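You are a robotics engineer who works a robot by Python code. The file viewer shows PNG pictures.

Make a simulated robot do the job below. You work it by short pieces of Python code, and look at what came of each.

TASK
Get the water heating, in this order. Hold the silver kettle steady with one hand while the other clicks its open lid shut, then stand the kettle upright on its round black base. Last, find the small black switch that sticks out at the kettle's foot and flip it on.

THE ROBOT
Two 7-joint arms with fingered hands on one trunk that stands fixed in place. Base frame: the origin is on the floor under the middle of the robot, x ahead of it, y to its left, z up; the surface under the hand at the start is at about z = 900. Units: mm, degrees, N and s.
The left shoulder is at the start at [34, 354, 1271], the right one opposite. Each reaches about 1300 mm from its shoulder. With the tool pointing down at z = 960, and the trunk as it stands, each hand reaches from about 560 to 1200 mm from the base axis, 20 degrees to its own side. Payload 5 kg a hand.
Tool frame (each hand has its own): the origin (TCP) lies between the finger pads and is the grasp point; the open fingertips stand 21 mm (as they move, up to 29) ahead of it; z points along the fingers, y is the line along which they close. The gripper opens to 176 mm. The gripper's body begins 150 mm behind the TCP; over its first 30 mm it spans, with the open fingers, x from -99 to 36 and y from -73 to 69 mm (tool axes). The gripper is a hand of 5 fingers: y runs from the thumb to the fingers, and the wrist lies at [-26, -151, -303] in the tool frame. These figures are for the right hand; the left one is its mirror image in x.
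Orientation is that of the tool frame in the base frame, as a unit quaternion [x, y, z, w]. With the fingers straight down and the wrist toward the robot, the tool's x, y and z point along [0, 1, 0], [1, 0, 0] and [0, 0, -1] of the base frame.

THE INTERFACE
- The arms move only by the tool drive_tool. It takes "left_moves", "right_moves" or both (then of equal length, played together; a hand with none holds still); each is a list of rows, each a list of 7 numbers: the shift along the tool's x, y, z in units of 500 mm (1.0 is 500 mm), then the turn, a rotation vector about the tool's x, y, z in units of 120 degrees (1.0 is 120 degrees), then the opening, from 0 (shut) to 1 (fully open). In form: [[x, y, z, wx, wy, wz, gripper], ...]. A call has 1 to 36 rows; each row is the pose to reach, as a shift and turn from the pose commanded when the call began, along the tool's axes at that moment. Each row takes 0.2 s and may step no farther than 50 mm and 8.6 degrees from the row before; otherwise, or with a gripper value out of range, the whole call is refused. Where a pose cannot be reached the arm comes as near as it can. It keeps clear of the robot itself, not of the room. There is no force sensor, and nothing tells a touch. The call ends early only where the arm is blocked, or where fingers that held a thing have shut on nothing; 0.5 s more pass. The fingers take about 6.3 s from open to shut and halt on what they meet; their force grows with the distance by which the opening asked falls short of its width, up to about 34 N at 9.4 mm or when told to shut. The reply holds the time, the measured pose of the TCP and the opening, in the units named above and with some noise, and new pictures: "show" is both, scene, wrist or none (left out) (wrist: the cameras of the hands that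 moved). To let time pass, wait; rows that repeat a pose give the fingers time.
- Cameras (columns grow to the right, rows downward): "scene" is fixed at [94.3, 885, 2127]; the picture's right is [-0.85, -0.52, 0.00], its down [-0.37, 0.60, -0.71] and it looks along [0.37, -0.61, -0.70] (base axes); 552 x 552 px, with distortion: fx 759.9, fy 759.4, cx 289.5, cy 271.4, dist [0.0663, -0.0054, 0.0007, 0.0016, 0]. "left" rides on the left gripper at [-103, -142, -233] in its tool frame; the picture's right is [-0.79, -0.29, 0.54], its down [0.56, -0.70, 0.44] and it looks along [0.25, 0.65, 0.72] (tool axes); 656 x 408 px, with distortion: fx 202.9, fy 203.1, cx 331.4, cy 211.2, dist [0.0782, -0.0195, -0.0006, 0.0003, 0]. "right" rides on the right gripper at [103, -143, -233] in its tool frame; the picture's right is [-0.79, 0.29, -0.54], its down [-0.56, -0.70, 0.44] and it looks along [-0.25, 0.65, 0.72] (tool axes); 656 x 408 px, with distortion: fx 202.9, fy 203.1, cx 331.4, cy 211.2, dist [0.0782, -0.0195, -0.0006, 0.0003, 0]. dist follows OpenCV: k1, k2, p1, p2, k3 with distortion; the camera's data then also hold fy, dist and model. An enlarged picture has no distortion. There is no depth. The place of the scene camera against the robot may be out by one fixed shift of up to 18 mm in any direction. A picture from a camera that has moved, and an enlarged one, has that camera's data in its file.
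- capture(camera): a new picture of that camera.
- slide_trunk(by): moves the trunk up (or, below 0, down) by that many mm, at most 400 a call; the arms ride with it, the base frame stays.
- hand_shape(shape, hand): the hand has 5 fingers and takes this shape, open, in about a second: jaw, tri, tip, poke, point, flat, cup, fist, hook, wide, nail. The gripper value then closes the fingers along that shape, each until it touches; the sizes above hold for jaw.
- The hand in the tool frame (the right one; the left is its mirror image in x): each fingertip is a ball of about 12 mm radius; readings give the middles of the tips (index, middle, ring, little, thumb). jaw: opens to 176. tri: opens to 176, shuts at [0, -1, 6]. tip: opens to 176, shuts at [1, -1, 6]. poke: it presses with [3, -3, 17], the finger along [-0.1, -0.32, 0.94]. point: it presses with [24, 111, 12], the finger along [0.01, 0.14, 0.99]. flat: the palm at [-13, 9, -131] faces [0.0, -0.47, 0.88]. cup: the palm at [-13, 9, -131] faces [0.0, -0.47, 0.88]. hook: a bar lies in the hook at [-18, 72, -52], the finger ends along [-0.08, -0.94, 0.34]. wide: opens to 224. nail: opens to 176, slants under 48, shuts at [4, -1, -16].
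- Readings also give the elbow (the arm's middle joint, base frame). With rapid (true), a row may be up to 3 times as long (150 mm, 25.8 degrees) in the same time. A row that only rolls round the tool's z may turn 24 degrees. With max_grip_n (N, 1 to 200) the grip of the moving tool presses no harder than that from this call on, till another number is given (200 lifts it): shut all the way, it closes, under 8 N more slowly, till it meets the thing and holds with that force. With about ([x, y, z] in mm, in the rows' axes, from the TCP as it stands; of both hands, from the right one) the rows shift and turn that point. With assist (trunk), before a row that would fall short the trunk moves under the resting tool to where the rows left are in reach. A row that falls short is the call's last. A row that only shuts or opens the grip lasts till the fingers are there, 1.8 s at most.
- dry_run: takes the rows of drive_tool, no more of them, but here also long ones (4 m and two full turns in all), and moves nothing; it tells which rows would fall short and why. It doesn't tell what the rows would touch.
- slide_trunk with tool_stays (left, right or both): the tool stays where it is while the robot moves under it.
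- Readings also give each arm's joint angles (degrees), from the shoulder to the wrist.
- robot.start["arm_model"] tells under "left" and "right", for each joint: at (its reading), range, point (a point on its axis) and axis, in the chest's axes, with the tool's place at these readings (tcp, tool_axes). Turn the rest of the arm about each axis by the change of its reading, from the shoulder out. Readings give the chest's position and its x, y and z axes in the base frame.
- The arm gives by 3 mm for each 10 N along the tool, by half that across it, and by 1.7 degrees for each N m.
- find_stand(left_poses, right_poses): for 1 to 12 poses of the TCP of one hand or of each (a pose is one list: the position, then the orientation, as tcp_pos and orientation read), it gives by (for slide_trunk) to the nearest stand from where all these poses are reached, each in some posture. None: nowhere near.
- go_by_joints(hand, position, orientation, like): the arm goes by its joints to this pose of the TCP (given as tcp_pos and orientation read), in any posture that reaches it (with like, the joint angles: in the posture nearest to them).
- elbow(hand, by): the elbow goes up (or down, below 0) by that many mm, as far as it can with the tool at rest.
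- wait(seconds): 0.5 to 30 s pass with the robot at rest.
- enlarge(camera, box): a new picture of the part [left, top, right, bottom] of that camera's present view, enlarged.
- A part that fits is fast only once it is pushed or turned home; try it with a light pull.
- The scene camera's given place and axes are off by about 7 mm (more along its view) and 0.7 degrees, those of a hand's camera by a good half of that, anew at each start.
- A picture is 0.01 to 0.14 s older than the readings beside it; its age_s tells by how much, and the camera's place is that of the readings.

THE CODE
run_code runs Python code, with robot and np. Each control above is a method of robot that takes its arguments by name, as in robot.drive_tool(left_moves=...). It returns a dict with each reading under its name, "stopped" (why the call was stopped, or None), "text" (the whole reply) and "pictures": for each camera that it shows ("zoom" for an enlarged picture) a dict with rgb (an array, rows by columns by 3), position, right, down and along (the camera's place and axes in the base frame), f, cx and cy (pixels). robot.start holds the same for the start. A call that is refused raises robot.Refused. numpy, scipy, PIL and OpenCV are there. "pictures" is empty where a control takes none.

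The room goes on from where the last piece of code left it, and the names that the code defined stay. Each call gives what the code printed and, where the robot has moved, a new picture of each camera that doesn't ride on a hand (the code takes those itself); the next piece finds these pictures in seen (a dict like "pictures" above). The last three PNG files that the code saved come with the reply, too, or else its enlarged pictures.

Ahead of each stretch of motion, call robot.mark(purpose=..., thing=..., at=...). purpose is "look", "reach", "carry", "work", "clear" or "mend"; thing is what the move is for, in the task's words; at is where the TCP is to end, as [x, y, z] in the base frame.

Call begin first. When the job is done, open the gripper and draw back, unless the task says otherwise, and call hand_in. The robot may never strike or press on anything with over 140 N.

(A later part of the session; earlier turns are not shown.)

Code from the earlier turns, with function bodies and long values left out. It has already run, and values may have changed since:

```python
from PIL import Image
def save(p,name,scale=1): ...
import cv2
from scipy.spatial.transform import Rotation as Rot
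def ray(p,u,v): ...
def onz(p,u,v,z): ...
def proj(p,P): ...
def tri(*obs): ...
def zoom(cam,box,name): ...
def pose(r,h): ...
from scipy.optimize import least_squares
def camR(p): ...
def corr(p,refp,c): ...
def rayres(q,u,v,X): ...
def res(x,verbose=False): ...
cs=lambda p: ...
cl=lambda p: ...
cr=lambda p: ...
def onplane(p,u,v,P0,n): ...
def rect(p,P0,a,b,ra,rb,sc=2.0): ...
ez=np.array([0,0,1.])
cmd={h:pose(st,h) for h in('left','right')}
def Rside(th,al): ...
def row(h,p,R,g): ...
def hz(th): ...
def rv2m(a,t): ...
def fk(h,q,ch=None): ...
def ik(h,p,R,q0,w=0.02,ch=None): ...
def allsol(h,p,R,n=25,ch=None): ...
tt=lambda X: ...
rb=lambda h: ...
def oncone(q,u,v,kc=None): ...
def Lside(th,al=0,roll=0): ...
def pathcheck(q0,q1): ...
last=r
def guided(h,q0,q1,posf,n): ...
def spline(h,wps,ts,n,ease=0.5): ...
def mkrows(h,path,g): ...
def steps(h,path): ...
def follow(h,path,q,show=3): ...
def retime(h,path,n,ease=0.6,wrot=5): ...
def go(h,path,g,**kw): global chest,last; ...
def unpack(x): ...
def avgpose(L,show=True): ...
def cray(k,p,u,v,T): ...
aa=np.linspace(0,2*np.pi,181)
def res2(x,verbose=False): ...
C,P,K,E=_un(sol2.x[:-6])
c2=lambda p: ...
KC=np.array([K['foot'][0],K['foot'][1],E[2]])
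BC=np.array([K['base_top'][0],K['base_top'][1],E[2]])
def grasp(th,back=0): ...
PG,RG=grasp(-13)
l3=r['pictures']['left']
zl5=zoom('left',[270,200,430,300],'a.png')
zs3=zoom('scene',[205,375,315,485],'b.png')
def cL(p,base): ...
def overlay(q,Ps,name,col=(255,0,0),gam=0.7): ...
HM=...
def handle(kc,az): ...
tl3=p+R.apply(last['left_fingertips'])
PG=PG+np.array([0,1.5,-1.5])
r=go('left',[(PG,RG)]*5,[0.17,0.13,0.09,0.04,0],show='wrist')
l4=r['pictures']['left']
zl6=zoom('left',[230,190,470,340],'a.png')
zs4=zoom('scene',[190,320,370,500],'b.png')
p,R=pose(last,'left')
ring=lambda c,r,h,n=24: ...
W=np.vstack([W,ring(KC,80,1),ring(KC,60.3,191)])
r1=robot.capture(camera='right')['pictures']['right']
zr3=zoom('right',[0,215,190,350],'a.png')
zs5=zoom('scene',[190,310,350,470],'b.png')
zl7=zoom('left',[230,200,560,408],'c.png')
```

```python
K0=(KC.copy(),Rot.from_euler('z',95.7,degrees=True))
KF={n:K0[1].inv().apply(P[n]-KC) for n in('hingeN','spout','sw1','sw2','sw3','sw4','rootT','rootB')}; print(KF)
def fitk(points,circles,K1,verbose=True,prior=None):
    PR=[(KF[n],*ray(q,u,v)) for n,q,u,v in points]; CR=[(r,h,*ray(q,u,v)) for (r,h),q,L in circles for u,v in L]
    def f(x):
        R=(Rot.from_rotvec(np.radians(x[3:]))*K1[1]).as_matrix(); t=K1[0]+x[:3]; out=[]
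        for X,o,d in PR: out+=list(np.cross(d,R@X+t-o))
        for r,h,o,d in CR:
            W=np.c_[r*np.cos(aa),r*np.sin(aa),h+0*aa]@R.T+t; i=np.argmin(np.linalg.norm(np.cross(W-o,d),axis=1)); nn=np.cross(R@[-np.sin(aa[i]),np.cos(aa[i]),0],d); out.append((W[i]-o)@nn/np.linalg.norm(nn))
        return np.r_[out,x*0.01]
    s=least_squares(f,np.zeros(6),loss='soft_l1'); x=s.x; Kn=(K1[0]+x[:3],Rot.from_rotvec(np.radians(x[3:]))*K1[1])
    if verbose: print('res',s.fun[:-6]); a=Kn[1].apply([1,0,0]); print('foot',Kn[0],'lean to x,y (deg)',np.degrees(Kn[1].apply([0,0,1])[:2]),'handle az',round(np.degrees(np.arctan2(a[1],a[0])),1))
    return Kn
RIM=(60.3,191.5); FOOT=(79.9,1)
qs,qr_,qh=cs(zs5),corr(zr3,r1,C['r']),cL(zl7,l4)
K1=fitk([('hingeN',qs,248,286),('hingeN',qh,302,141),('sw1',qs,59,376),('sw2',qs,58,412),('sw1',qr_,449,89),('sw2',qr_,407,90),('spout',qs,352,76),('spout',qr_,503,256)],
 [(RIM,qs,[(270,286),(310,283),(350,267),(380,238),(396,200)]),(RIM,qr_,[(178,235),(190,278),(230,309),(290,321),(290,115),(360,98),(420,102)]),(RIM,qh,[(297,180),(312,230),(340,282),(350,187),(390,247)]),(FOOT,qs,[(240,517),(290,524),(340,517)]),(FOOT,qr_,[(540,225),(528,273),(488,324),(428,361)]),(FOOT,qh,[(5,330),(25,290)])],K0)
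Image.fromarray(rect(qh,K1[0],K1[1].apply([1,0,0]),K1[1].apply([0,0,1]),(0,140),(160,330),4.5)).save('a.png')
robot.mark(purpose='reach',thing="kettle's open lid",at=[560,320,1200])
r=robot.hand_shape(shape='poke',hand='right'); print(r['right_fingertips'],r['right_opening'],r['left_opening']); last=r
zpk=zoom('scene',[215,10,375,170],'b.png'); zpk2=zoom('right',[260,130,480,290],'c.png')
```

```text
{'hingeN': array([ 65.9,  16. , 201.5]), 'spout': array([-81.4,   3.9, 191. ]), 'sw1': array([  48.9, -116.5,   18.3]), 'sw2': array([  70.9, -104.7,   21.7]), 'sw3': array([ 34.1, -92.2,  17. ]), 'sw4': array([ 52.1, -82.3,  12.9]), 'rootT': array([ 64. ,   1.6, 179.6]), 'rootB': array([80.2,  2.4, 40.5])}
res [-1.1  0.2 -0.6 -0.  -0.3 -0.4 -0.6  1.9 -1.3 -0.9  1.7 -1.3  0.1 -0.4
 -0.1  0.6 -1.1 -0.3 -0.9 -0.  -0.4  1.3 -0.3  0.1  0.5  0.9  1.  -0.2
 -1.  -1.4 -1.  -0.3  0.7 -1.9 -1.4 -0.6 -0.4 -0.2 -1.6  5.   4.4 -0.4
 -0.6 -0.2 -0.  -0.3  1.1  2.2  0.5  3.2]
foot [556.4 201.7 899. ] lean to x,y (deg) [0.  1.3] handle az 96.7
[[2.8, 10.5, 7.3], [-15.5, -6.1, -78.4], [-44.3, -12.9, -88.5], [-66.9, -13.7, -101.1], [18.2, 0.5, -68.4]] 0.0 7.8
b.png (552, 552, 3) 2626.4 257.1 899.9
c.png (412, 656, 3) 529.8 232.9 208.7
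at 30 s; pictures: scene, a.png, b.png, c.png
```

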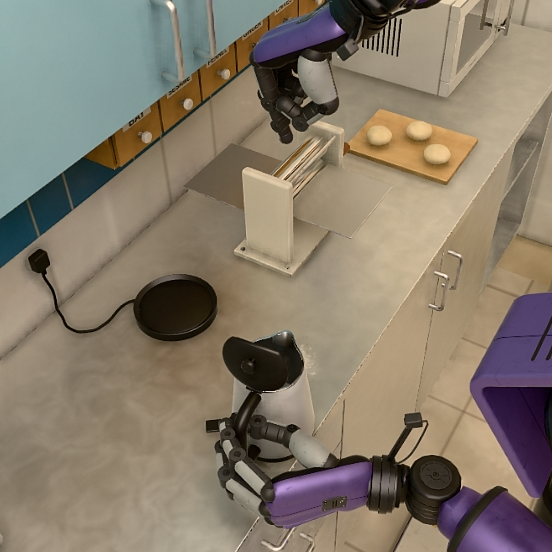

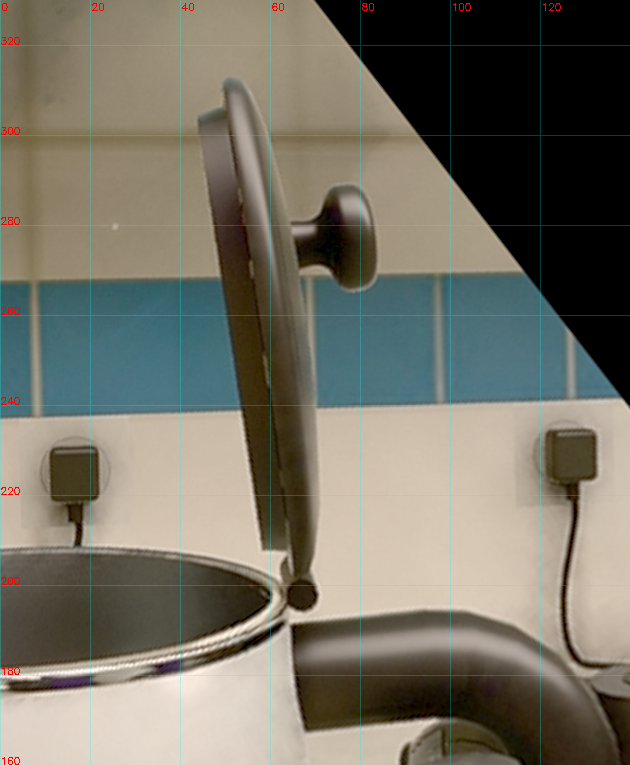

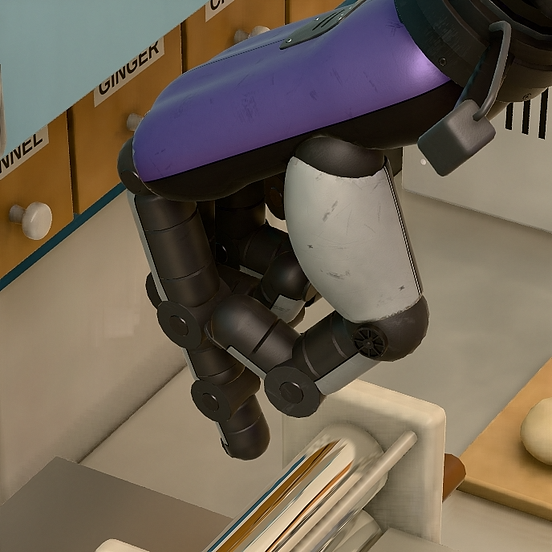

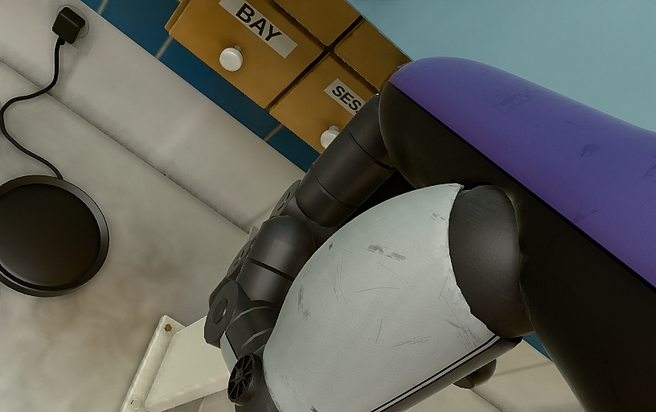

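```python
print(last['left_fingertips'])
Rdown=Rot.from_matrix(np.array([[0,1,0],[1,0,0],[0,0,-1.]]).T)
def Rtop(yaw,beta,roll=0): return Rot.from_euler('z',yaw,degrees=True)*Rot.from_euler('y',-beta,degrees=True)*Rot.from_euler('x',roll,degrees=True)*Rdown
BALL=np.array([3.5,3,6.5])
def lidpt(ang,u,w,lat,Kp):
    a=np.radians(ang); return Kp[0]+Kp[1].apply([66-u*np.cos(a)+w*np.sin(a),lat,198+u*np.sin(a)+w*np.cos(a)])
def pk(Pb,R): return Pb-R.apply(BALL),R
B0=lidpt(82,80,33,32,K1); print(B0)
wps=[pk(B0+[25,-75,120],Rtop(45,-3)),pk(B0+[0,2,55],Rtop(58,-5)),pk(B0+[0,0,4],Rtop(60,-5))]
path=retime('right',spline('right',wps,[3,4.2,5],100,0),17)
arc=[pk(lidpt(a,80,19.5,32,K1),Rtop(60,15-20*a/82)) for a in np.linspace(82,0,12)]
t=robot.dry_run(right_moves=mkrows('right',path+arc,1))['text'].split('\n')[0]; print(steps('right',path),t)
if t.startswith('every'):
    robot.mark(purpose='reach',thing="kettle's open lid",at=[round(a) for a in path[-1][0]])
    r=go('right',path,1); print(r['left_fingertips'],r['left_opening'],r['left_tcp_pos'])
    l5=robot.capture(camera='left')['pictures']['left']; zl8=zoom('left',[230,200,560,408],'a.png'); zs6=zoom('scene',[170,280,360,470],'b.png')
```

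```text
[[-9.9, 10.3, 5.5], [19.6, 8.5, 2.9], [48.4, 15.0, 0.1], [75.3, 27.1, -21.0], [-0.4, -8.9, 1.7]]
[ 514.5  291.1 1178.9]
(np.float64(33.7), np.float64(5.0)) every row is in reach
stopped None clock 34.2 tcp [ 517.2  290.2 1190.6] err [0.9 2.9 1. ] [ 0.  -0.  -0.2] open 0.0 
 q [93.2, -3.3, -90.4, 98.9, -110.9, 66.1, -132.7] elbow [516.8, -288.7, 1515.8] 
 tips [[3.3, -0.9, 5.2], [-16.5, -6.3, -82.1], [-44.5, -12.4, -95.5], [-65.2, -14.2, -108.3], [10.4, -6.0, -72.3]]
[[-9.1, 10.1, 4.6], [19.4, 7.7, 2.4], [48.5, 12.3, 0.3], [75.3, 27.1, -21.0], [0.1, -8.7, 2.5]] 5.9 [561.4, 321.3, 1047.5]
a.png (412, 656, 3) 422.7 208.0 23.1
b.png (552, 552, 3) 2209.9 347.1 -24.2
at 34 s; pictures: scene, a.png, b.png
```

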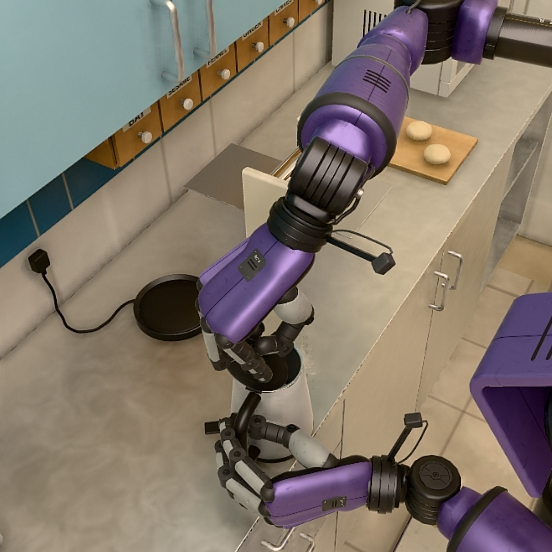

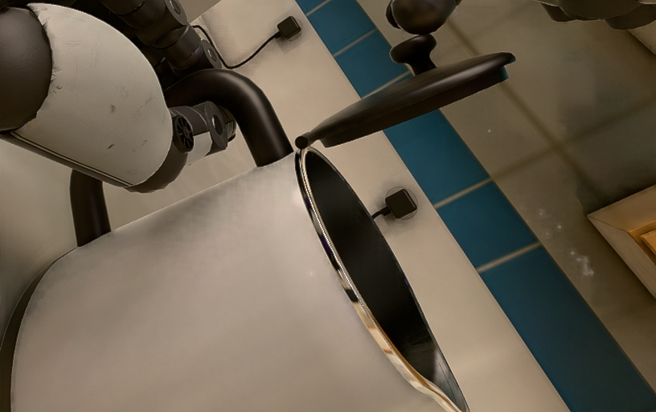

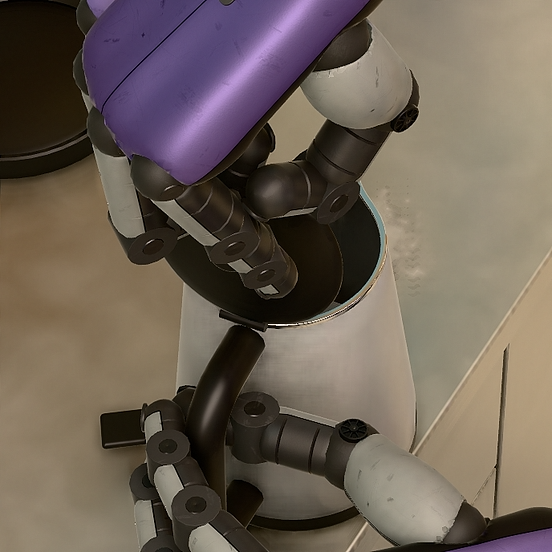

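```python
qs,qh=cs(zs6),cL(zl8,l5)
K2=fitk([('hingeN',qs,264,328),('hingeN',qh,301,142),('sw1',qs,102,414),('sw2',qs,101,444),('rootB',qh,94,239),('rootT',qh,277,159)],
 [(RIM,qs,[(300,327),(340,316),(372,290),(386,250)]),(RIM,qh,[(295,180),(309,230),(336,282),(350,187),(390,248)]),(FOOT,qs,[(260,525),(300,531),(345,524)]),(FOOT,qh,[(3,326),(22,290)])],K0)
BALL=np.array([3.3,-0.9,5.2])
off=np.array([0,-1.5,0])
arc=[pk(lidpt(82,80,22,32,K2)+off,Rtop(60,-5))]+[pk(lidpt(a,81,19.5,32,K2)+off,Rtop(60,15-20*a/82)) for a in [76,68,59,50,41,32,24,17,11,6,2]]
Bc=lidpt(0,81,19.5,32,K2)+off; RP=Rtop(60,15)
arc+=[pk(Bc-ez*d,RP) for d in(1,4)]
print(steps('right',arc),Bc)
robot.mark(purpose='work',thing="kettle's open lid",at=[round(a) for a in arc[-1][0]])
r=go('right',arc,1); print(r['left_fingertips'],r['left_opening'],r['left_tcp_pos'])
l6=robot.capture(camera='left')['pictures']['left']; zl9=zoom('left',[230,200,560,408],'a.png'); zs7=zoom('scene',[170,280,360,470],'b.png')
```

```text
res [-0.9  1.  -1.   0.6 -0.9  2.1 -0.1 -0.9  0.4 -0.7  0.  -0.4  0.3  1.3
  0.7  0.4  0.2  1.4  0.2  1.   0.8 -0.8 -0.1  0.8 -0.2  4.1  4.1 -1.4
 -0.1  1.5  0.   0.9]
foot [560.1 207.2 901. ] lean to x,y (deg) [-0.3  0.8] handle az 99.5
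(np.float64(13.2), np.float64(2.2)) [ 529.7  188.6 1118.6]
stopped None clock 37.6 tcp [ 533.2  188.8 1122.3] err [0.9 2.2 2.5] [ 0.2 -0.1 -0.2] open 0.0 
 q [79.6, 18.2, -94.4, 121.5, -145.6, 54.7, -121.6] elbow [498.2, -475.5, 1398.6] 
 tips [[3.3, -0.9, 5.2], [-16.5, -6.3, -82.1], [-44.5, -12.4, -95.5], [-65.2, -14.2, -108.3], [10.4, -6.0, -72.3]]
[[-9.4, 9.7, 5.5], [19.2, 6.5, 1.3], [48.3, 11.6, 0.9], [75.0, 26.1, -20.9], [-0.7, -8.6, 3.4]] 5.4 [561.4, 321.1, 1047.3]
a.png (412, 656, 3) 422.7 208.0 23.1
b.png (552, 552, 3) 2209.9 347.1 -24.2
at 38 s; pictures: scene, a.png, b.png
```

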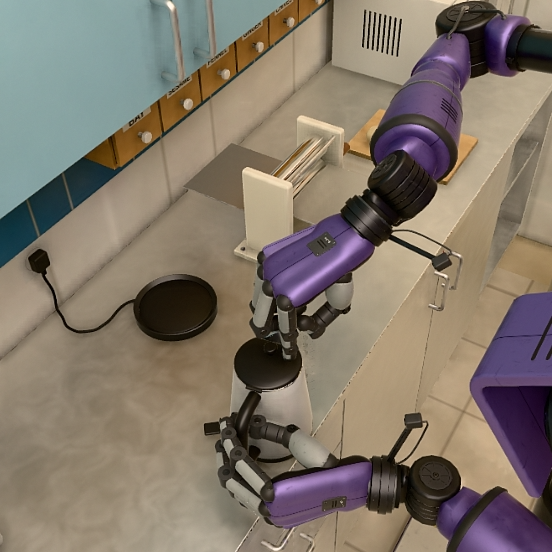

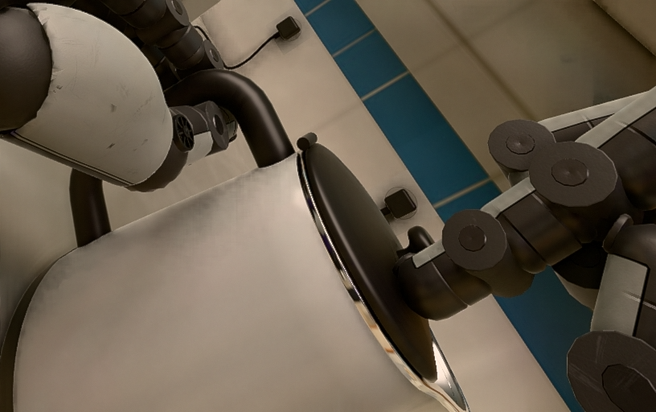

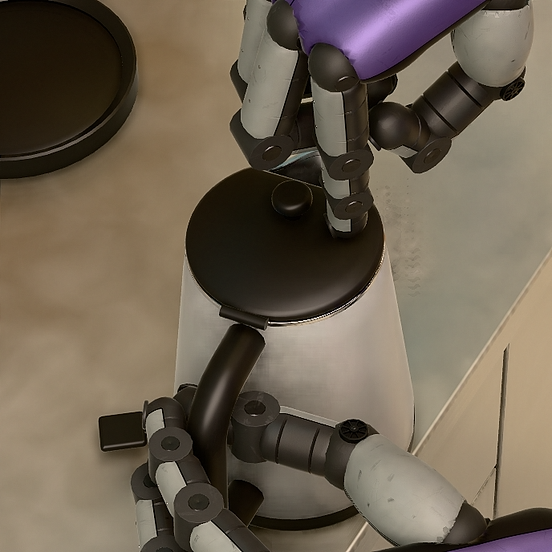

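```python
za=zoom('left',[350,255,490,408],'a.png')
robot.mark(purpose='work',thing="kettle's open lid",at=[round(a) for a in pk(Bc-ez*9,RP)[0]])
r=go('right',[pk(Bc-ez*d,RP) for d in(6.5,9)],1); print(r['left_fingertips'],r['left_opening'],r['left_tcp_pos'])
zb_=zoom('left',[350,255,490,408],'b.png')
```

```text
a.png (412, 656, 3) 576.3 86.4 -119.7
stopped None clock 38.5 tcp [ 533.2  188.9 1122.6] err [0.9 2.3 7.8] [ 0.4  0.  -0.1] open 0.0 
 q [79.3, 18.3, -94.3, 121.5, -146.0, 54.4, -121.5] elbow [499.5, -476.4, 1398.6] 
 tips [[3.9, 1.1, 5.3], [-16.5, -6.3, -82.1], [-44.5, -12.4, -95.5], [-65.2, -14.2, -108.3], [10.4, -6.0, -72.3]]
[[-8.6, 9.6, 4.8], [19.2, 6.5, 1.3], [48.3, 11.6, 0.9], [75.0, 26.1, -20.9], [0.5, -8.6, 2.8]] 5.4 [561.3, 320.9, 1047.9]
b.png (412, 656, 3) 576.3 86.4 -119.7
at 39 s; pictures: scene, a.png, b.png
```

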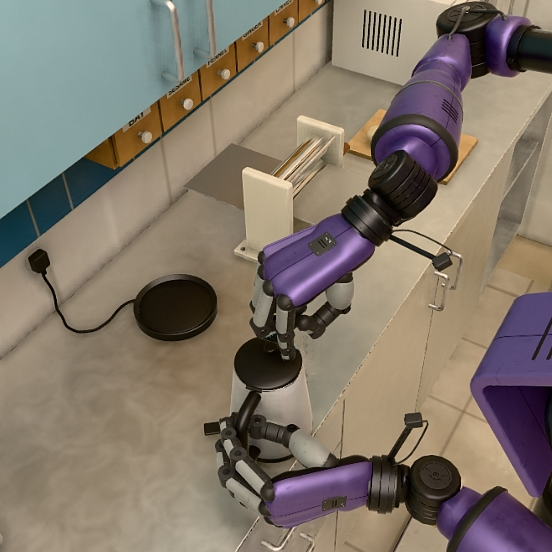

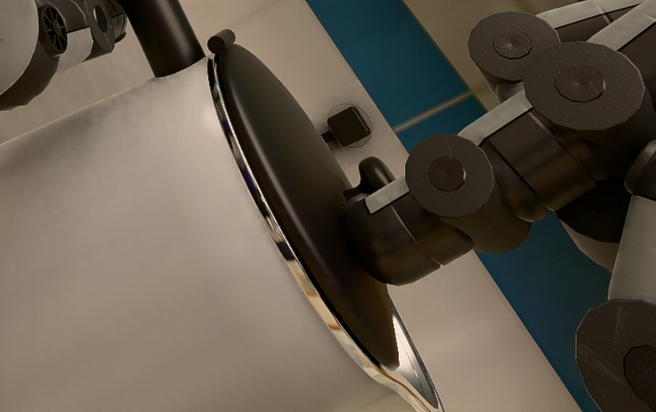

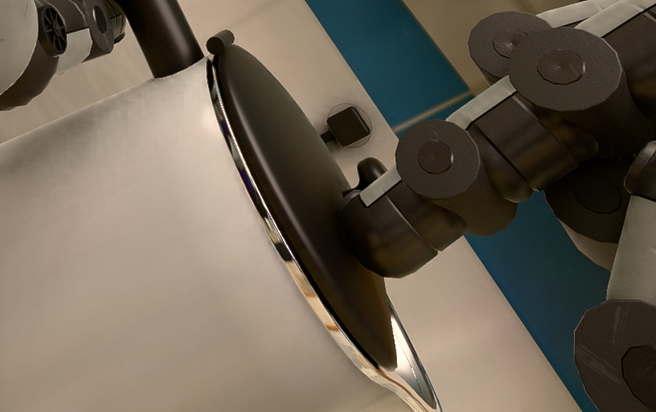

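```python
robot.mark(purpose='clear',thing="kettle's open lid",at=[590,-90,1340])
r=go('right',[pk(Bc+np.array(d),RP) for d in([0,0,-2],[0,0,12],[1,-4,32])],1); print(r['left_fingertips'],r['left_opening'],r['left_tcp_pos'])
zb_=zoom('left',[350,255,490,408],'b.png')
```

```text
stopped None clock 39.8 tcp [ 533.6  182.2 1159.6] err [ 0.3 -0.4  3.8] [ 0.   0.1 -0.2] open 0.0 
 q [82.7, 18.8, -92.6, 122.8, -141.4, 55.5, -121.9] elbow [504.0, -479.4, 1425.3] 
 tips [[4.0, -0.4, 4.9], [-16.5, -6.3, -82.1], [-44.5, -12.4, -95.5], [-65.2, -14.2, -108.3], [10.4, -6.0, -72.3]]
[[-10.6, 8.7, 4.5], [19.2, 6.5, 1.3], [48.3, 11.6, 0.9], [75.0, 26.1, -20.9], [-0.6, -9.4, 2.7]] 5.3 [561.3, 321.2, 1047.1]
b.png (412, 656, 3) 576.3 86.4 -119.7
at 40 s; pictures: scene, b.png
```

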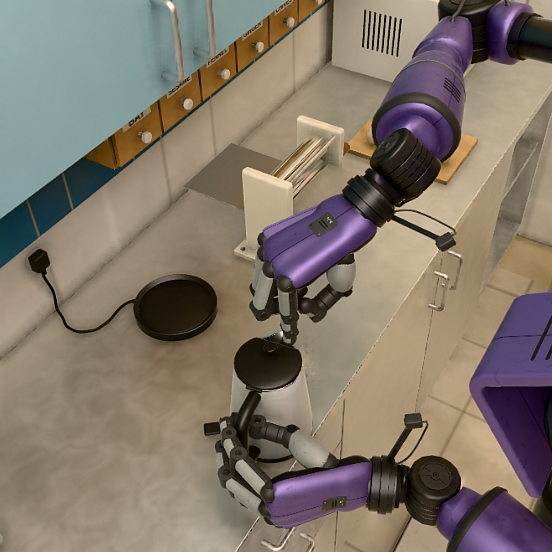

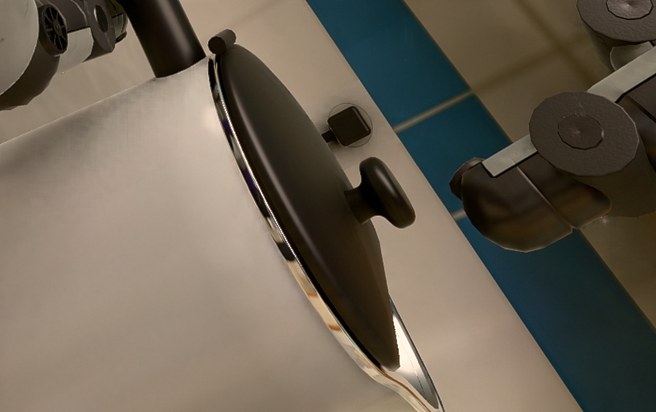

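```python
path=retime('right',spline('right',[(np.array([555,110,1240.]),Rtop(48,11)),(np.array([630,-90,1340.]),Rtop(10,3))],[1,3],60,0),11)
print(steps('right',path),robot.dry_run(right_moves=mkrows('right',path,1))['text'].split('\n')[0])
robot.mark(purpose='clear',thing="kettle's lid",at=[630,-90,1340])
r=go('right',path,1)
robot.mark(purpose='carry',thing='silver kettle',at=[905,170,1062])
r=go('left',[(PG+np.array([d*0.3,0,d]),RG) for d in(2,6,11,16,20)],0,show='wrist'); l7=r['pictures']['left']
r2=robot.capture(camera='right')['pictures']['right']; save(r2,'c.png',1.5)
zl10=zoom('left',[230,200,560,408],'a.png'); zs8=zoom('scene',[170,290,360,480],'b.png')
```

```text
(np.float64(40.9), np.float64(6.4)) every row is in reach
stopped None clock 42.5 tcp [ 629.1  -89.  1342.4] err [-0.9  1.   2.4] [-0.2 -0.2 -0.3] open 0.0 
 q [101.7, 33.8, -81.4, 126.8, -114.1, 91.3, -98.1] elbow [444.0, -602.9, 1583.8] 
 tips [[4.0, -0.4, 4.9], [-16.5, -6.3, -82.1], [-44.5, -12.4, -95.5], [-65.2, -14.2, -108.3], [10.4, -6.0, -72.3]]
stopped None clock 44.0 tcp [ 566.9  323.  1068.2] err [-2.4 -0.2  3.2] [ 0.5 -0.5  0.1] open 4.7 
 q [-30.4, 9.5, -21.1, 125.6, 88.7, 46.7, -3.9] elbow [-202.2, 422.8, 1050.7] 
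 tips [[-9.5, 9.9, 6.3], [19.4, 7.8, 2.3], [46.9, 6.4, -1.6], [74.1, 24.1, -20.9], [1.4, -6.3, 2.2]]
a.png (412, 656, 3) 422.7 208.0 23.1
b.png (552, 552, 3) 2209.9 347.1 -53.0
at 44 s; pictures: scene, c.png, a.png, b.png
```

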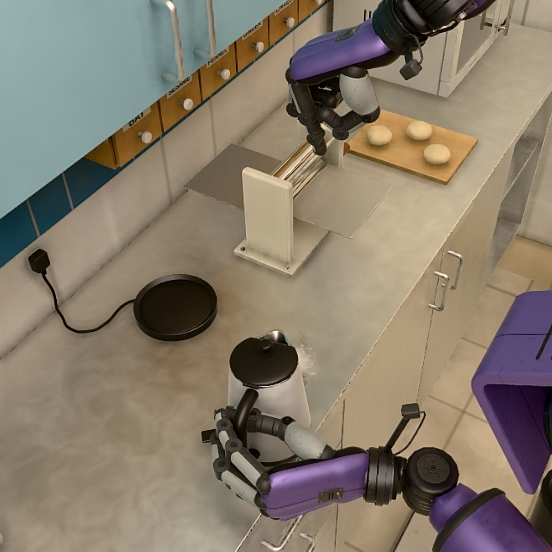

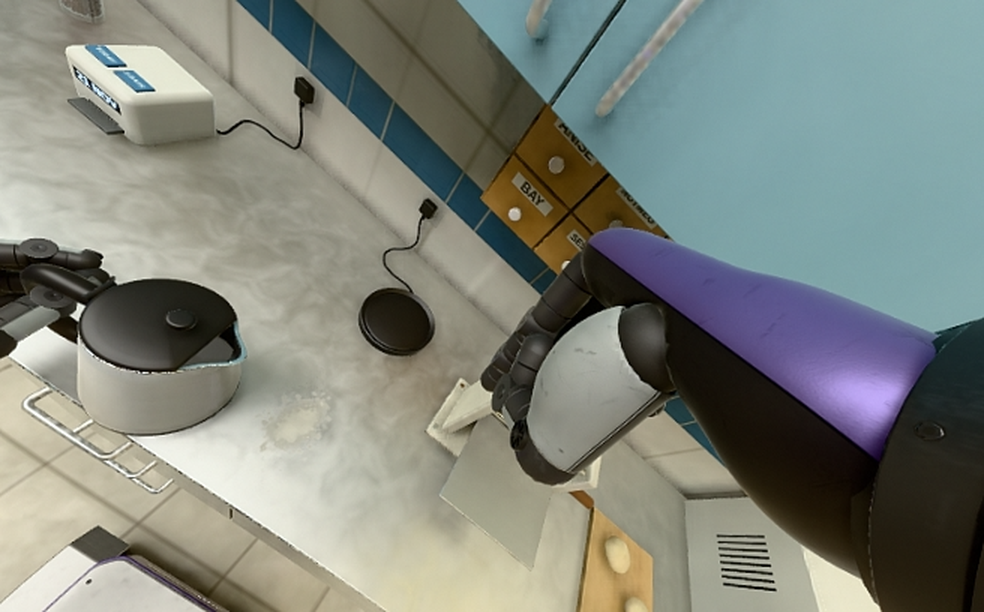

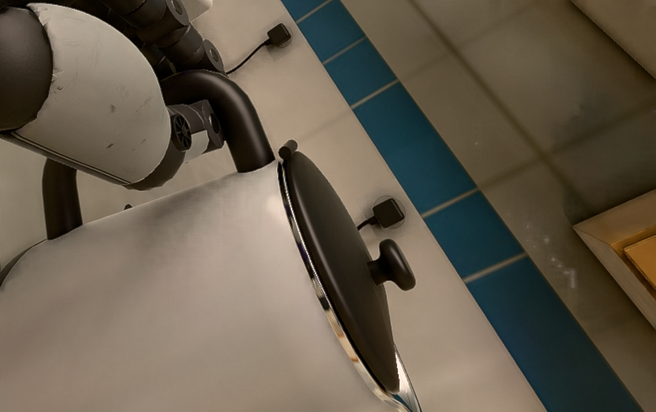

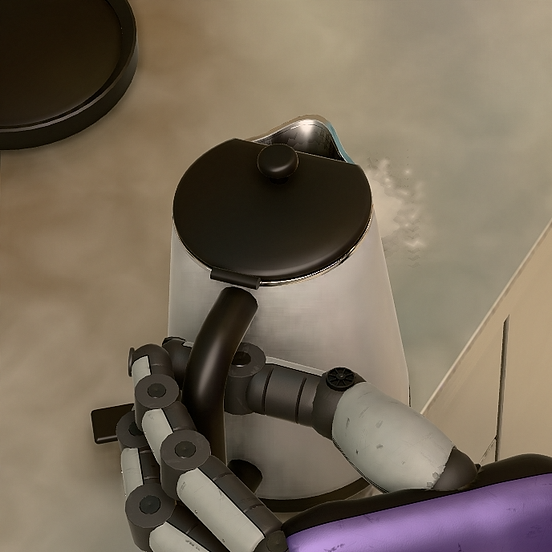

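```python
zr4=zoom('right',[0,170,200,305],'a.png'); zl11=zoom('left',[180,250,400,408],'b.png')
```

```text
a.png (412, 656, 3) 641.1 1016.4 126.1
b.png (412, 656, 3) 558.9 435.5 -103.2
at 44 s; pictures: a.png, b.png
```

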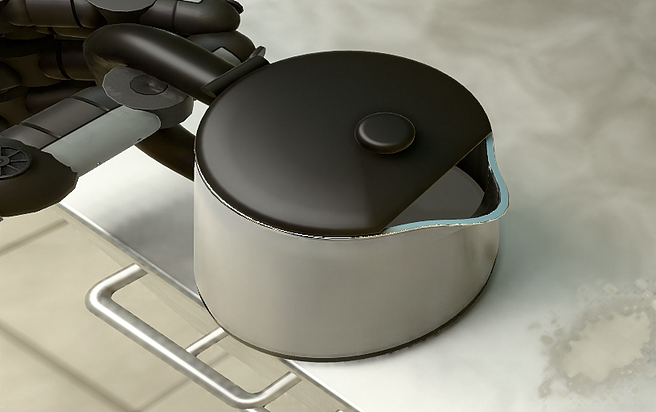

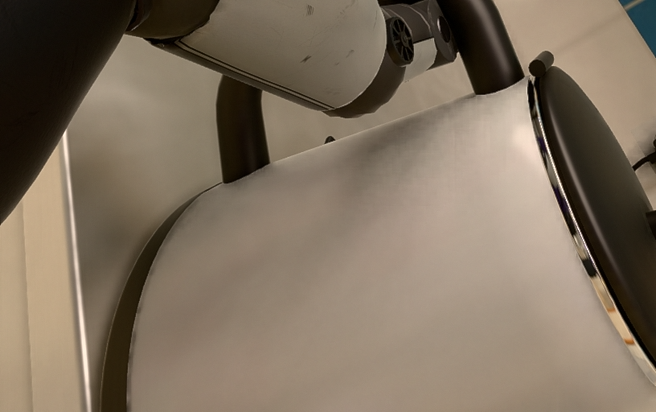

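```python
KF['knob']=np.array([-10.3,0,221.]); KF['hingeN']=np.array([66,17,200.]); KF['hingeF']=np.array([66,-17,200.])
qs,qh,qh2,qr_=cs(zs8),cL(zl10,l7),cL(zl11,l7),corr(zr4,r2,C['r'])
K3=fitk([('hingeN',qs,258,284),('hingeN',qh,286,153),('hingeF',qs,213,273),('hingeF',qr_,260,52),('knob',qs,277,161),('knob',qh,398,264),('knob',qr_,385,132),('sw1',qs,91,410),('sw2',qs,95,438),('rootB',qh,65,232),('rootT',qh,256,165),('spout',qr_,503,212)],
 [(RIM,qs,[(290,286),(330,272),(360,244)]),(RIM,qr_,[(198,170),(230,211),(290,235),(350,239)]),(RIM,qh2,[(528,105),(553,190),(590,275)]),(FOOT,qs,[(300,507),(340,499)]),(FOOT,qh2,[(101,405),(108,330),(135,265)]),(FOOT,qr_,[(260,351),(320,362),(390,353),(450,322),(490,275)])],K2)
def low(Kp): W=Kp[0]+Kp[1].apply(ring(np.zeros(3),80,0,72)); return W[np.argmin(W[:,2])],W[:,2].max()
print(low(K3)); p,R=pose(last,'left'); print(R.inv().apply(K3[0]+K3[1].apply(np.c_[HM[:,0],0*HM[:,0],HM[:,1]])-p))
```

```text
res [-0.9  0.4 -0.6 -0.4  1.1 -0.7  1.2 -4.2  3.1  4.1  1.1  1.7 -0.1 -2.4
  1.6 -0.1  1.4 -1.5  5.1  0.2  1.5  0.3 -0.3  0.3  0.3 -0.8  0.5 -1.7
  0.2 -1.7 -0.7 -0.9 -2.5  0.3  2.8  0.9  3.3  3.3  2.  -2.1 -0.5  0.3
  0.6  0.4 -1.2 -1.9 -1.6 -0.  -1.5  0.9  1.2 -1.5 -0.6  0.6 -0.   0.3]
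foot [557.8 221.1 905. ] lean to x,y (deg) [ 3.6 -3.1] handle az 103.8
(array([617.8, 168.7, 898.4]), np.float64(911.6094091294539))
[[-19.5 -52.9  -0.8]
 [-22.  -36.8  -8.8]
 [-24.6 -21.7 -16.3]
 [-21.9 -10.  -22.4]
 [-13.5  -0.8 -27.5]
 [ -1.9   4.  -30.7]
 [ 10.    5.2 -32.1]
 [ 34.9   6.8 -34.5]
 [ 59.7   8.4 -36.9]
 [ 84.6   9.6 -39.1]
 [102.9   4.3 -37.6]
 [110.  -10.7 -30.5]
 [119.5 -32.8 -19.9]]
at 44 s; pictures: none, as the robot has not moved
```

```python
def upright(Kp):
    z=Kp[1].apply(ez); a=np.cross(z,ez); return Rot.from_rotvec(a/np.linalg.norm(a)*np.arccos(z[2]))
dR=upright(K3); p0,R0=cmd['left']; piv=p0+R0.apply([0,0,-30])
path=[(piv+Rot.from_rotvec(dR.as_rotvec()*s*1.2).apply(p0-piv)+np.array([8,-3,20])*s,Rot.from_rotvec(dR.as_rotvec()*s*1.2)*R0) for s in(.1,.27,.47,.68,.87,1)]
robot.mark(purpose='carry',thing='silver kettle',at=[905,170,1062])
r=go('left',path,0,show='wrist'); l8=r['pictures']['left']
zl12=zoom('left',[200,200,530,408],'a.png'); zs9=zoom('scene',[170,290,360,480],'b.png'); zr5=zoom('right',[0,160,200,295],'c.png')
```

```text
stopped None clock 45.5 tcp [ 575.6  319.7 1090.2] err [-1.6 -0.6  2.6] [ 0.  -0.4 -0.1] open 4.6 
 q [-27.0, 13.8, -25.0, 125.3, 89.4, 52.3, 1.8] elbow [-171.4, 460.6, 1044.5] 
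 tips [[-9.5, 9.9, 6.3], [19.3, 8.7, 2.3], [46.9, 6.4, -1.6], [73.6, 22.3, -20.8], [1.4, -6.3, 2.2]]
a.png (412, 656, 3) 420.9 265.1 23.5
b.png (552, 552, 3) 2209.9 347.1 -53.0
c.png (412, 656, 3) 640.7 1016.0 156.3
at 46 s; pictures: scene, a.png, b.png, c.png
```

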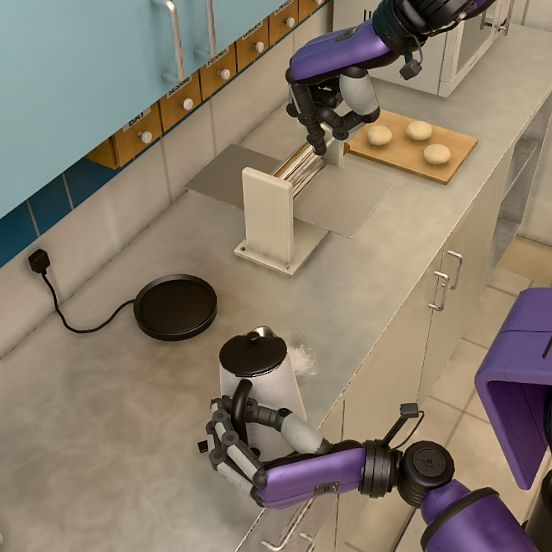

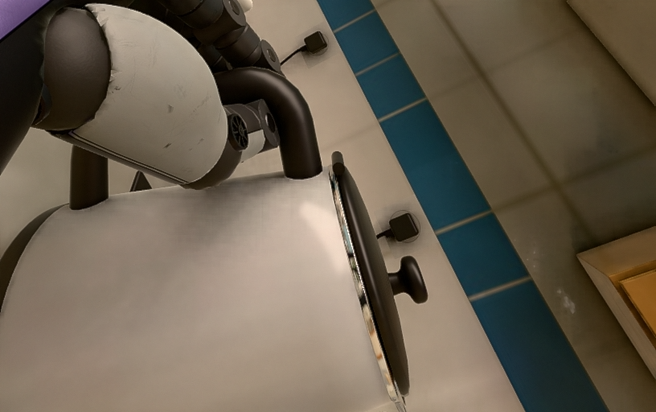

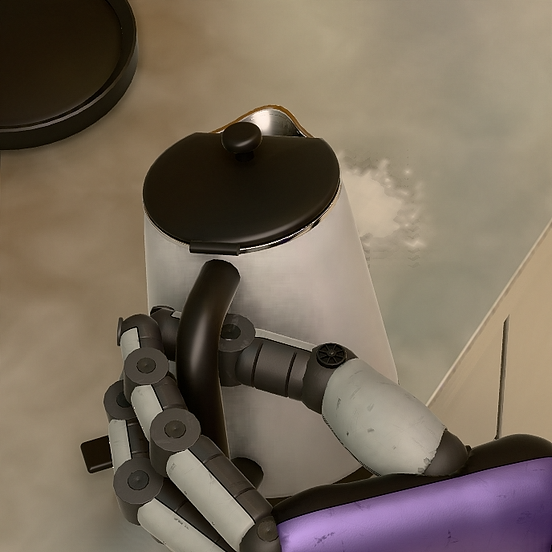

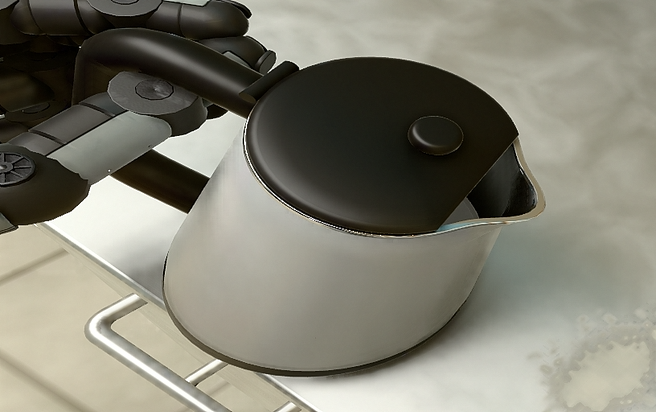

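```python
qs,qh,qr_=cs(zs9),cL(zl12,l8),corr(zr5,r2,C['r'])
K4=fitk([('hingeN',qs,240,250),('hingeN',qh,338,168),('hingeF',qs,190,247),('hingeF',qr_,291,67),('knob',qs,242,136),('knob',qh,414,279),('knob',qr_,435,135),('sw1',qs,81,443),('sw2',qs,88,468),('rootB',qh,89,204),('rootT',qh,303,173),('spout',qr_,542,209)],
 [(RIM,qs,[(270,250),(310,232),(335,203)]),(RIM,qr_,[(244,150),(275,197),(330,227),(400,236)]),(RIM,qh,[(331,185),(346,250),(364,320)]),(FOOT,qh,[(2,258),(25,225)]),(FOOT,qr_,[(164,295),(195,344),(260,372),(330,376),(400,355),(455,315)])],K3)
print(low(K4)); p,R=pose(last,'left'); print(R.inv().apply(K4[0]+K4[1].apply(np.c_[HM[:,0],0*HM[:,0],HM[:,1]])-p))
```

```text
res [-0.8  0.3 -0.6 -0.5  0.  -2.3  1.4 -2.4  2.1  8.1 -0.3  2.1  1.8 -1.7
  2.1 -0.   0.8 -0.9  5.1  0.2  1.8  1.9 -0.1  0.9  0.6 -0.6  0.6 -2.2
 -0.8 -2.6 -0.6 -1.4 -2.5  0.2  3.   1.   2.3  2.7  1.3 -2.7 -2.2 -0.8
 -0.4 -1.3 -1.4 -0.8  2.   4.6 -1.7 -1.3 -0.7  0.5 -0.6  0.1]
foot [555.  237.3 914.5] lean to x,y (deg) [10.7 -7.8] handle az 111.1
(array([616.1, 189.1, 896. ]), np.float64(932.9773137943537))
[[ -7.5 -51.    3.3]
 [-14.  -36.8  -5.8]
 [-20.2 -23.4 -14.3]
 [-20.6 -12.6 -22.2]
 [-14.9  -3.4 -30.2]
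 [ -5.    2.2 -36.5]
 [  6.    4.6 -40.7]
 [ 29.3   8.8 -48.8]
 [ 52.7  12.9 -56.9]
 [ 76.1  16.6 -64.7]
 [ 94.9  13.8 -66.7]
 [105.4   1.  -59.6]
 [120.  -18.  -48.8]]
at 46 s; pictures: none, as the robot has not moved
```

```python
p,R=pose(last,'left'); nx=R.apply([1,0,0])
for n,(u,v),x in[('iDIP',(147,366),-23),('iPIP',(175,430),-25),('mPIP',(137,482),5),('mDIP',(126,402),6),('thIP',(231,330),-14),('thMCP',(330,355),-19)]:
    print(n,R.inv().apply(onplane(cs(zs9),u,v,p+nx*x,nx)-p))
robot.mark(purpose='mend',thing='silver kettle',at=[575,326,1045])
path=retime('left',spline('left',[(np.array([573,328,1045.]),RG)],[1],30,0),8)
r=go('left',path,0,show='wrist'); l9=r['pictures']['left']
zl13=zoom('left',[200,200,530,408],'a.png'); zs10=zoom('scene',[170,290,360,480],'b.png'); zr6=zoom('right',[0,160,200,295],'c.png')
```

```text
iDIP [-23.   24.9 -19.3]
iPIP [-25.   41.2 -59.5]
mPIP [  5.   67.1 -55.5]
mDIP [  6.   38.5 -14.8]
thIP [-14.  -27.  -31.8]
thMCP [-19.  -53.  -84.2]
stopped None clock 47.7 tcp [ 571.1  327.4 1048. ] err [-1.9 -0.6  3. ] [ 0.2 -0.3 -0.2] open 3.7 
 q [-28.1, 14.7, -24.1, 123.1, 90.3, 51.8, -0.7] elbow [-178.5, 462.8, 1046.2] 
 tips [[-9.3, 11.0, 6.8], [19.3, 8.7, 2.3], [46.9, 6.4, -1.6], [74.2, 19.3, -21.0], [1.3, -4.9, 1.7]]
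a.png (412, 656, 3) 420.9 265.1 23.5
b.png (552, 552, 3) 2209.9 347.1 -53.0
c.png (412, 656, 3) 640.7 1016.0 156.3
at 48 s; pictures: scene, a.png, b.png, c.png
```

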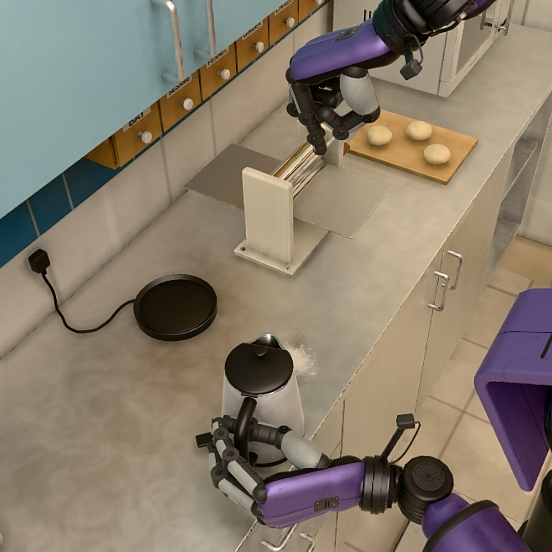

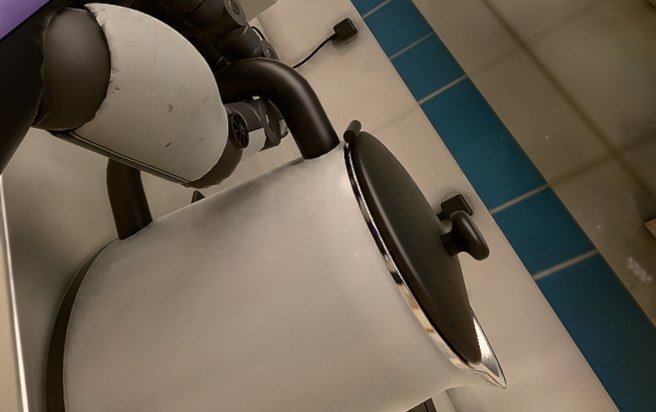

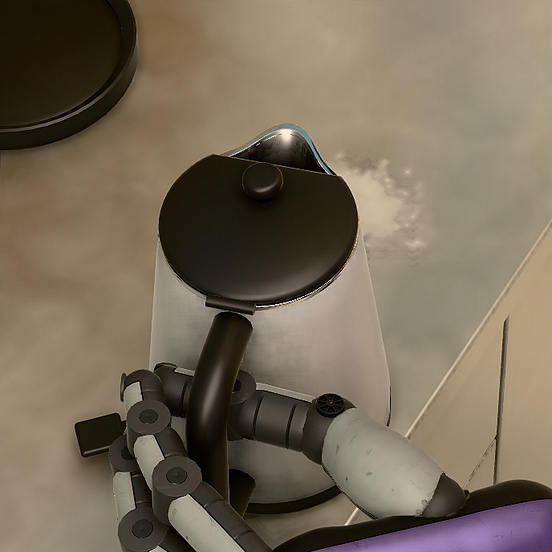

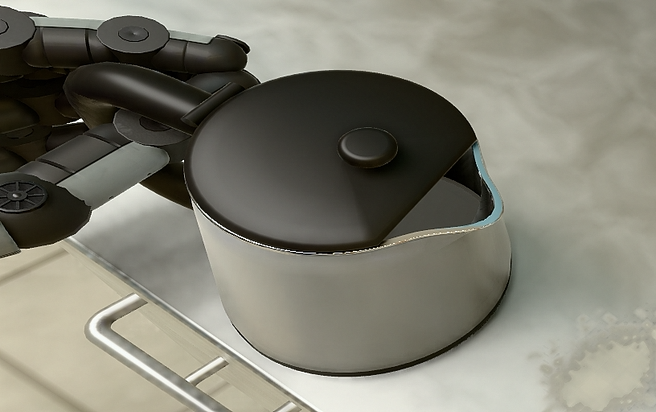

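```python
KF['hingeF']=np.array([66,-13,198.]); KF['hingeN']=np.array([66,16,199.])
qs,qh,qr_=cs(zs10),cL(zl13,l9),corr(zr6,r2,C['r'])
K5=fitk([('hingeN',qs,254,310),('hingeN',qh,350,138),('hingeF',qs,207,301),('knob',qs,262,180),('knob',qh,470,235),('knob',qr_,368,147),('sw1',qs,75,424),('sw2',qs,82,453),('rootB',qh,136,230),('rootT',qh,322,152),('spout',qr_,496,217)],
 [(RIM,qs,[(285,305),(325,287),(352,255)]),(RIM,qr_,[(187,185),(220,227),(280,251),(340,255)]),(RIM,qh,[(346,165),(366,228),(394,280)]),(FOOT,qs,[(270,514),(315,505)]),(FOOT,qh,[(48,400),(48,345),(62,298)]),(FOOT,qr_,[(250,350),(300,372),(360,376),(420,363),(475,329),(508,282)])],K2)
p,R=pose(last,'left'); print(R.inv().apply(K5[0]+K5[1].apply(np.c_[HM[:,0],0*HM[:,0],HM[:,1]])-p)[5:10])
def kmodel(Kp): return Kp[0]+Kp[1].apply(np.vstack([np.c_[HM[:,0],0*HM[:,0],HM[:,1]],ring(np.zeros(3),80,1),ring(np.zeros(3),60.3,192)]))
W=np.vstack([kmodel(K5),p+R.apply(last['left_fingertips'])]); overlay(qs,W,'a.png'); overlay(qh,W,'b.png'); overlay(qr_,W,'c.png')
```

```text
res [-0.8  0.4 -0.6 -0.2  0.8 -0.1  0.7  0.2  0.2  0.2 -2.2  1.6 -0.1  0.8
 -1.3  5.7  0.3  1.7  0.4 -0.9  0.6  0.4 -0.6  0.5 -0.9  0.7 -0.8  0.1
 -1.4 -0.6 -0.4  1.2  0.3  1.8  2.1  1.6 -2.5 -1.3  0.1  1.3 -0.1 -0.
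 -1.2  0.4  0.5 -3.1 -0.3  1.  -0.4 -0.6 -0.2  0.6 -0.2  0.7]
foot [571.5 222.9 899.5] lean to x,y (deg) [0.2 0. ] handle az 109.4
[[ -8.7   3.9 -42.8]
 [  3.3   4.6 -43.4]
 [ 28.3   5.3 -44.1]
 [ 53.3   6.  -44.8]
 [ 78.3   6.3 -45.2]]
at 48 s; pictures: a.png, b.png, c.png
```

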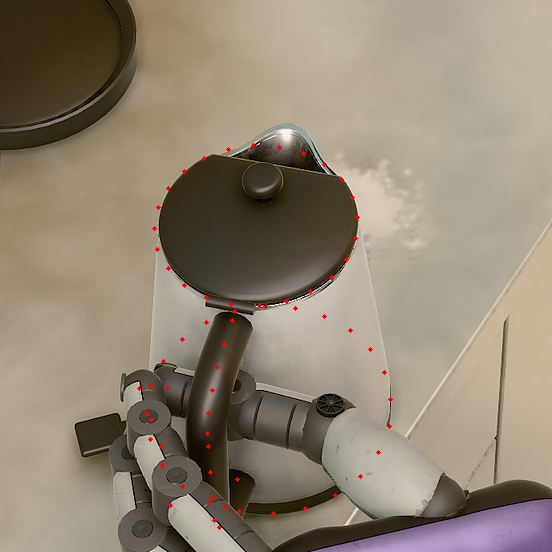

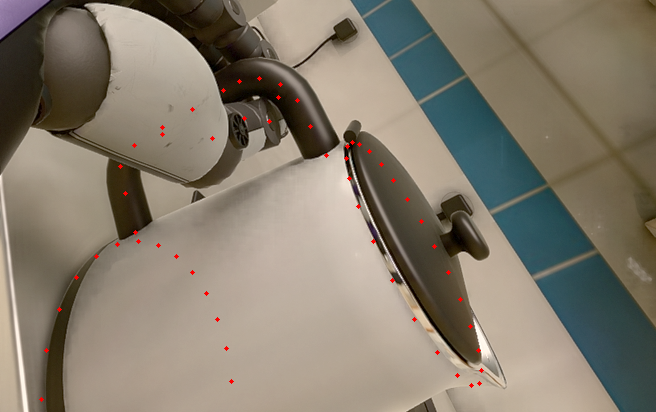

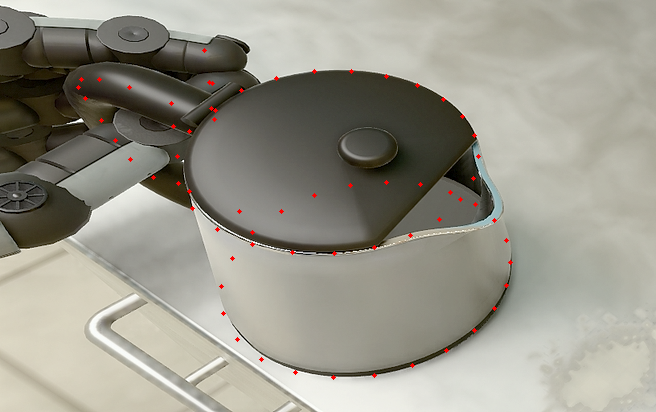

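```python
Hc=np.array([529.2,341.6,1049.]); bias=np.array([1.8,0.8,-2.8])
def gr(th,al,yh,zh): R=Lside(th,al); return Hc-R.apply([0,yh,zh])+bias,R
path=spline('left',[gr(-1,-5,2,-27),gr(5,-10,0,3.5)],[7,13],13,0.3); gs=[.03,.06,.09,.12,.15,.18]+[.18]*7
PG,RG=path[-1]; dB=BC-K5[0]; dB[2]=0
t=robot.dry_run(left_moves=mkrows('left',path+[(PG+ez*45,RG),(PG+dB+ez*45,RG),(PG+dB+ez*8,RG)],.18))['text'].split('\n')[0]; print(steps('left',path),t)
if t.startswith('every'):
    robot.mark(purpose='mend',thing='silver kettle',at=[round(a) for a in PG])
    r=go('left',path,gs,show='wrist'); l10=r['pictures']['left']
    zl14=zoom('left',[240,200,480,350],'a.png'); zs11=zoom('scene',[190,375,310,495],'b.png'); zr7=zoom('right',[0,145,110,235],'c.png')
    p,R=pose(last,'left'); W=np.vstack([kmodel(K5),p+R.apply(last['left_fingertips'])]); overlay(cs(zs11),W,'a.png'); overlay(cL(zl14,l10),W,'b.png'); overlay(corr(zr7,r2,C['r']),W,'c.png')
    print(R.inv().apply(kmodel(K5)[3:11]-p))
```

```text
(np.float64(5.6), np.float64(2.0)) every row is in reach
stopped None clock 51.6 tcp [ 522.6  341.6 1047.5] err [-5.  -0.5  1.9] [-0.1  0.1 -0.1] open 31.0 
 q [-21.0, 13.9, -36.2, 113.4, 79.3, 81.2, 9.6] elbow [-127.3, 452.8, 1024.2] 
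 tips [[-10.4, 28.3, 6.6], [19.2, 28.0, 7.6], [47.7, 29.2, 0.2], [73.9, 32.6, -21.0], [0.8, -30.3, 4.8]]
a.png (412, 656, 3) 569.7 252.8 32.5
b.png (552, 552, 3) 3500.7 457.5 -474.5
c.png (412, 656, 3) 987.0 1584.4 301.9
[[-27.6 -15.9  16.5]
 [-19.2  -6.2  12.4]
 [ -7.6  -1.3   9.1]
 [  4.2  -0.4   6.7]
 [ 28.8   0.6   2.1]
 [ 53.3   1.6  -2.5]
 [ 77.9   2.1  -7. ]
 [ 95.9  -4.1  -8.5]]
at 52 s; pictures: scene, a.png, b.png, c.png
```

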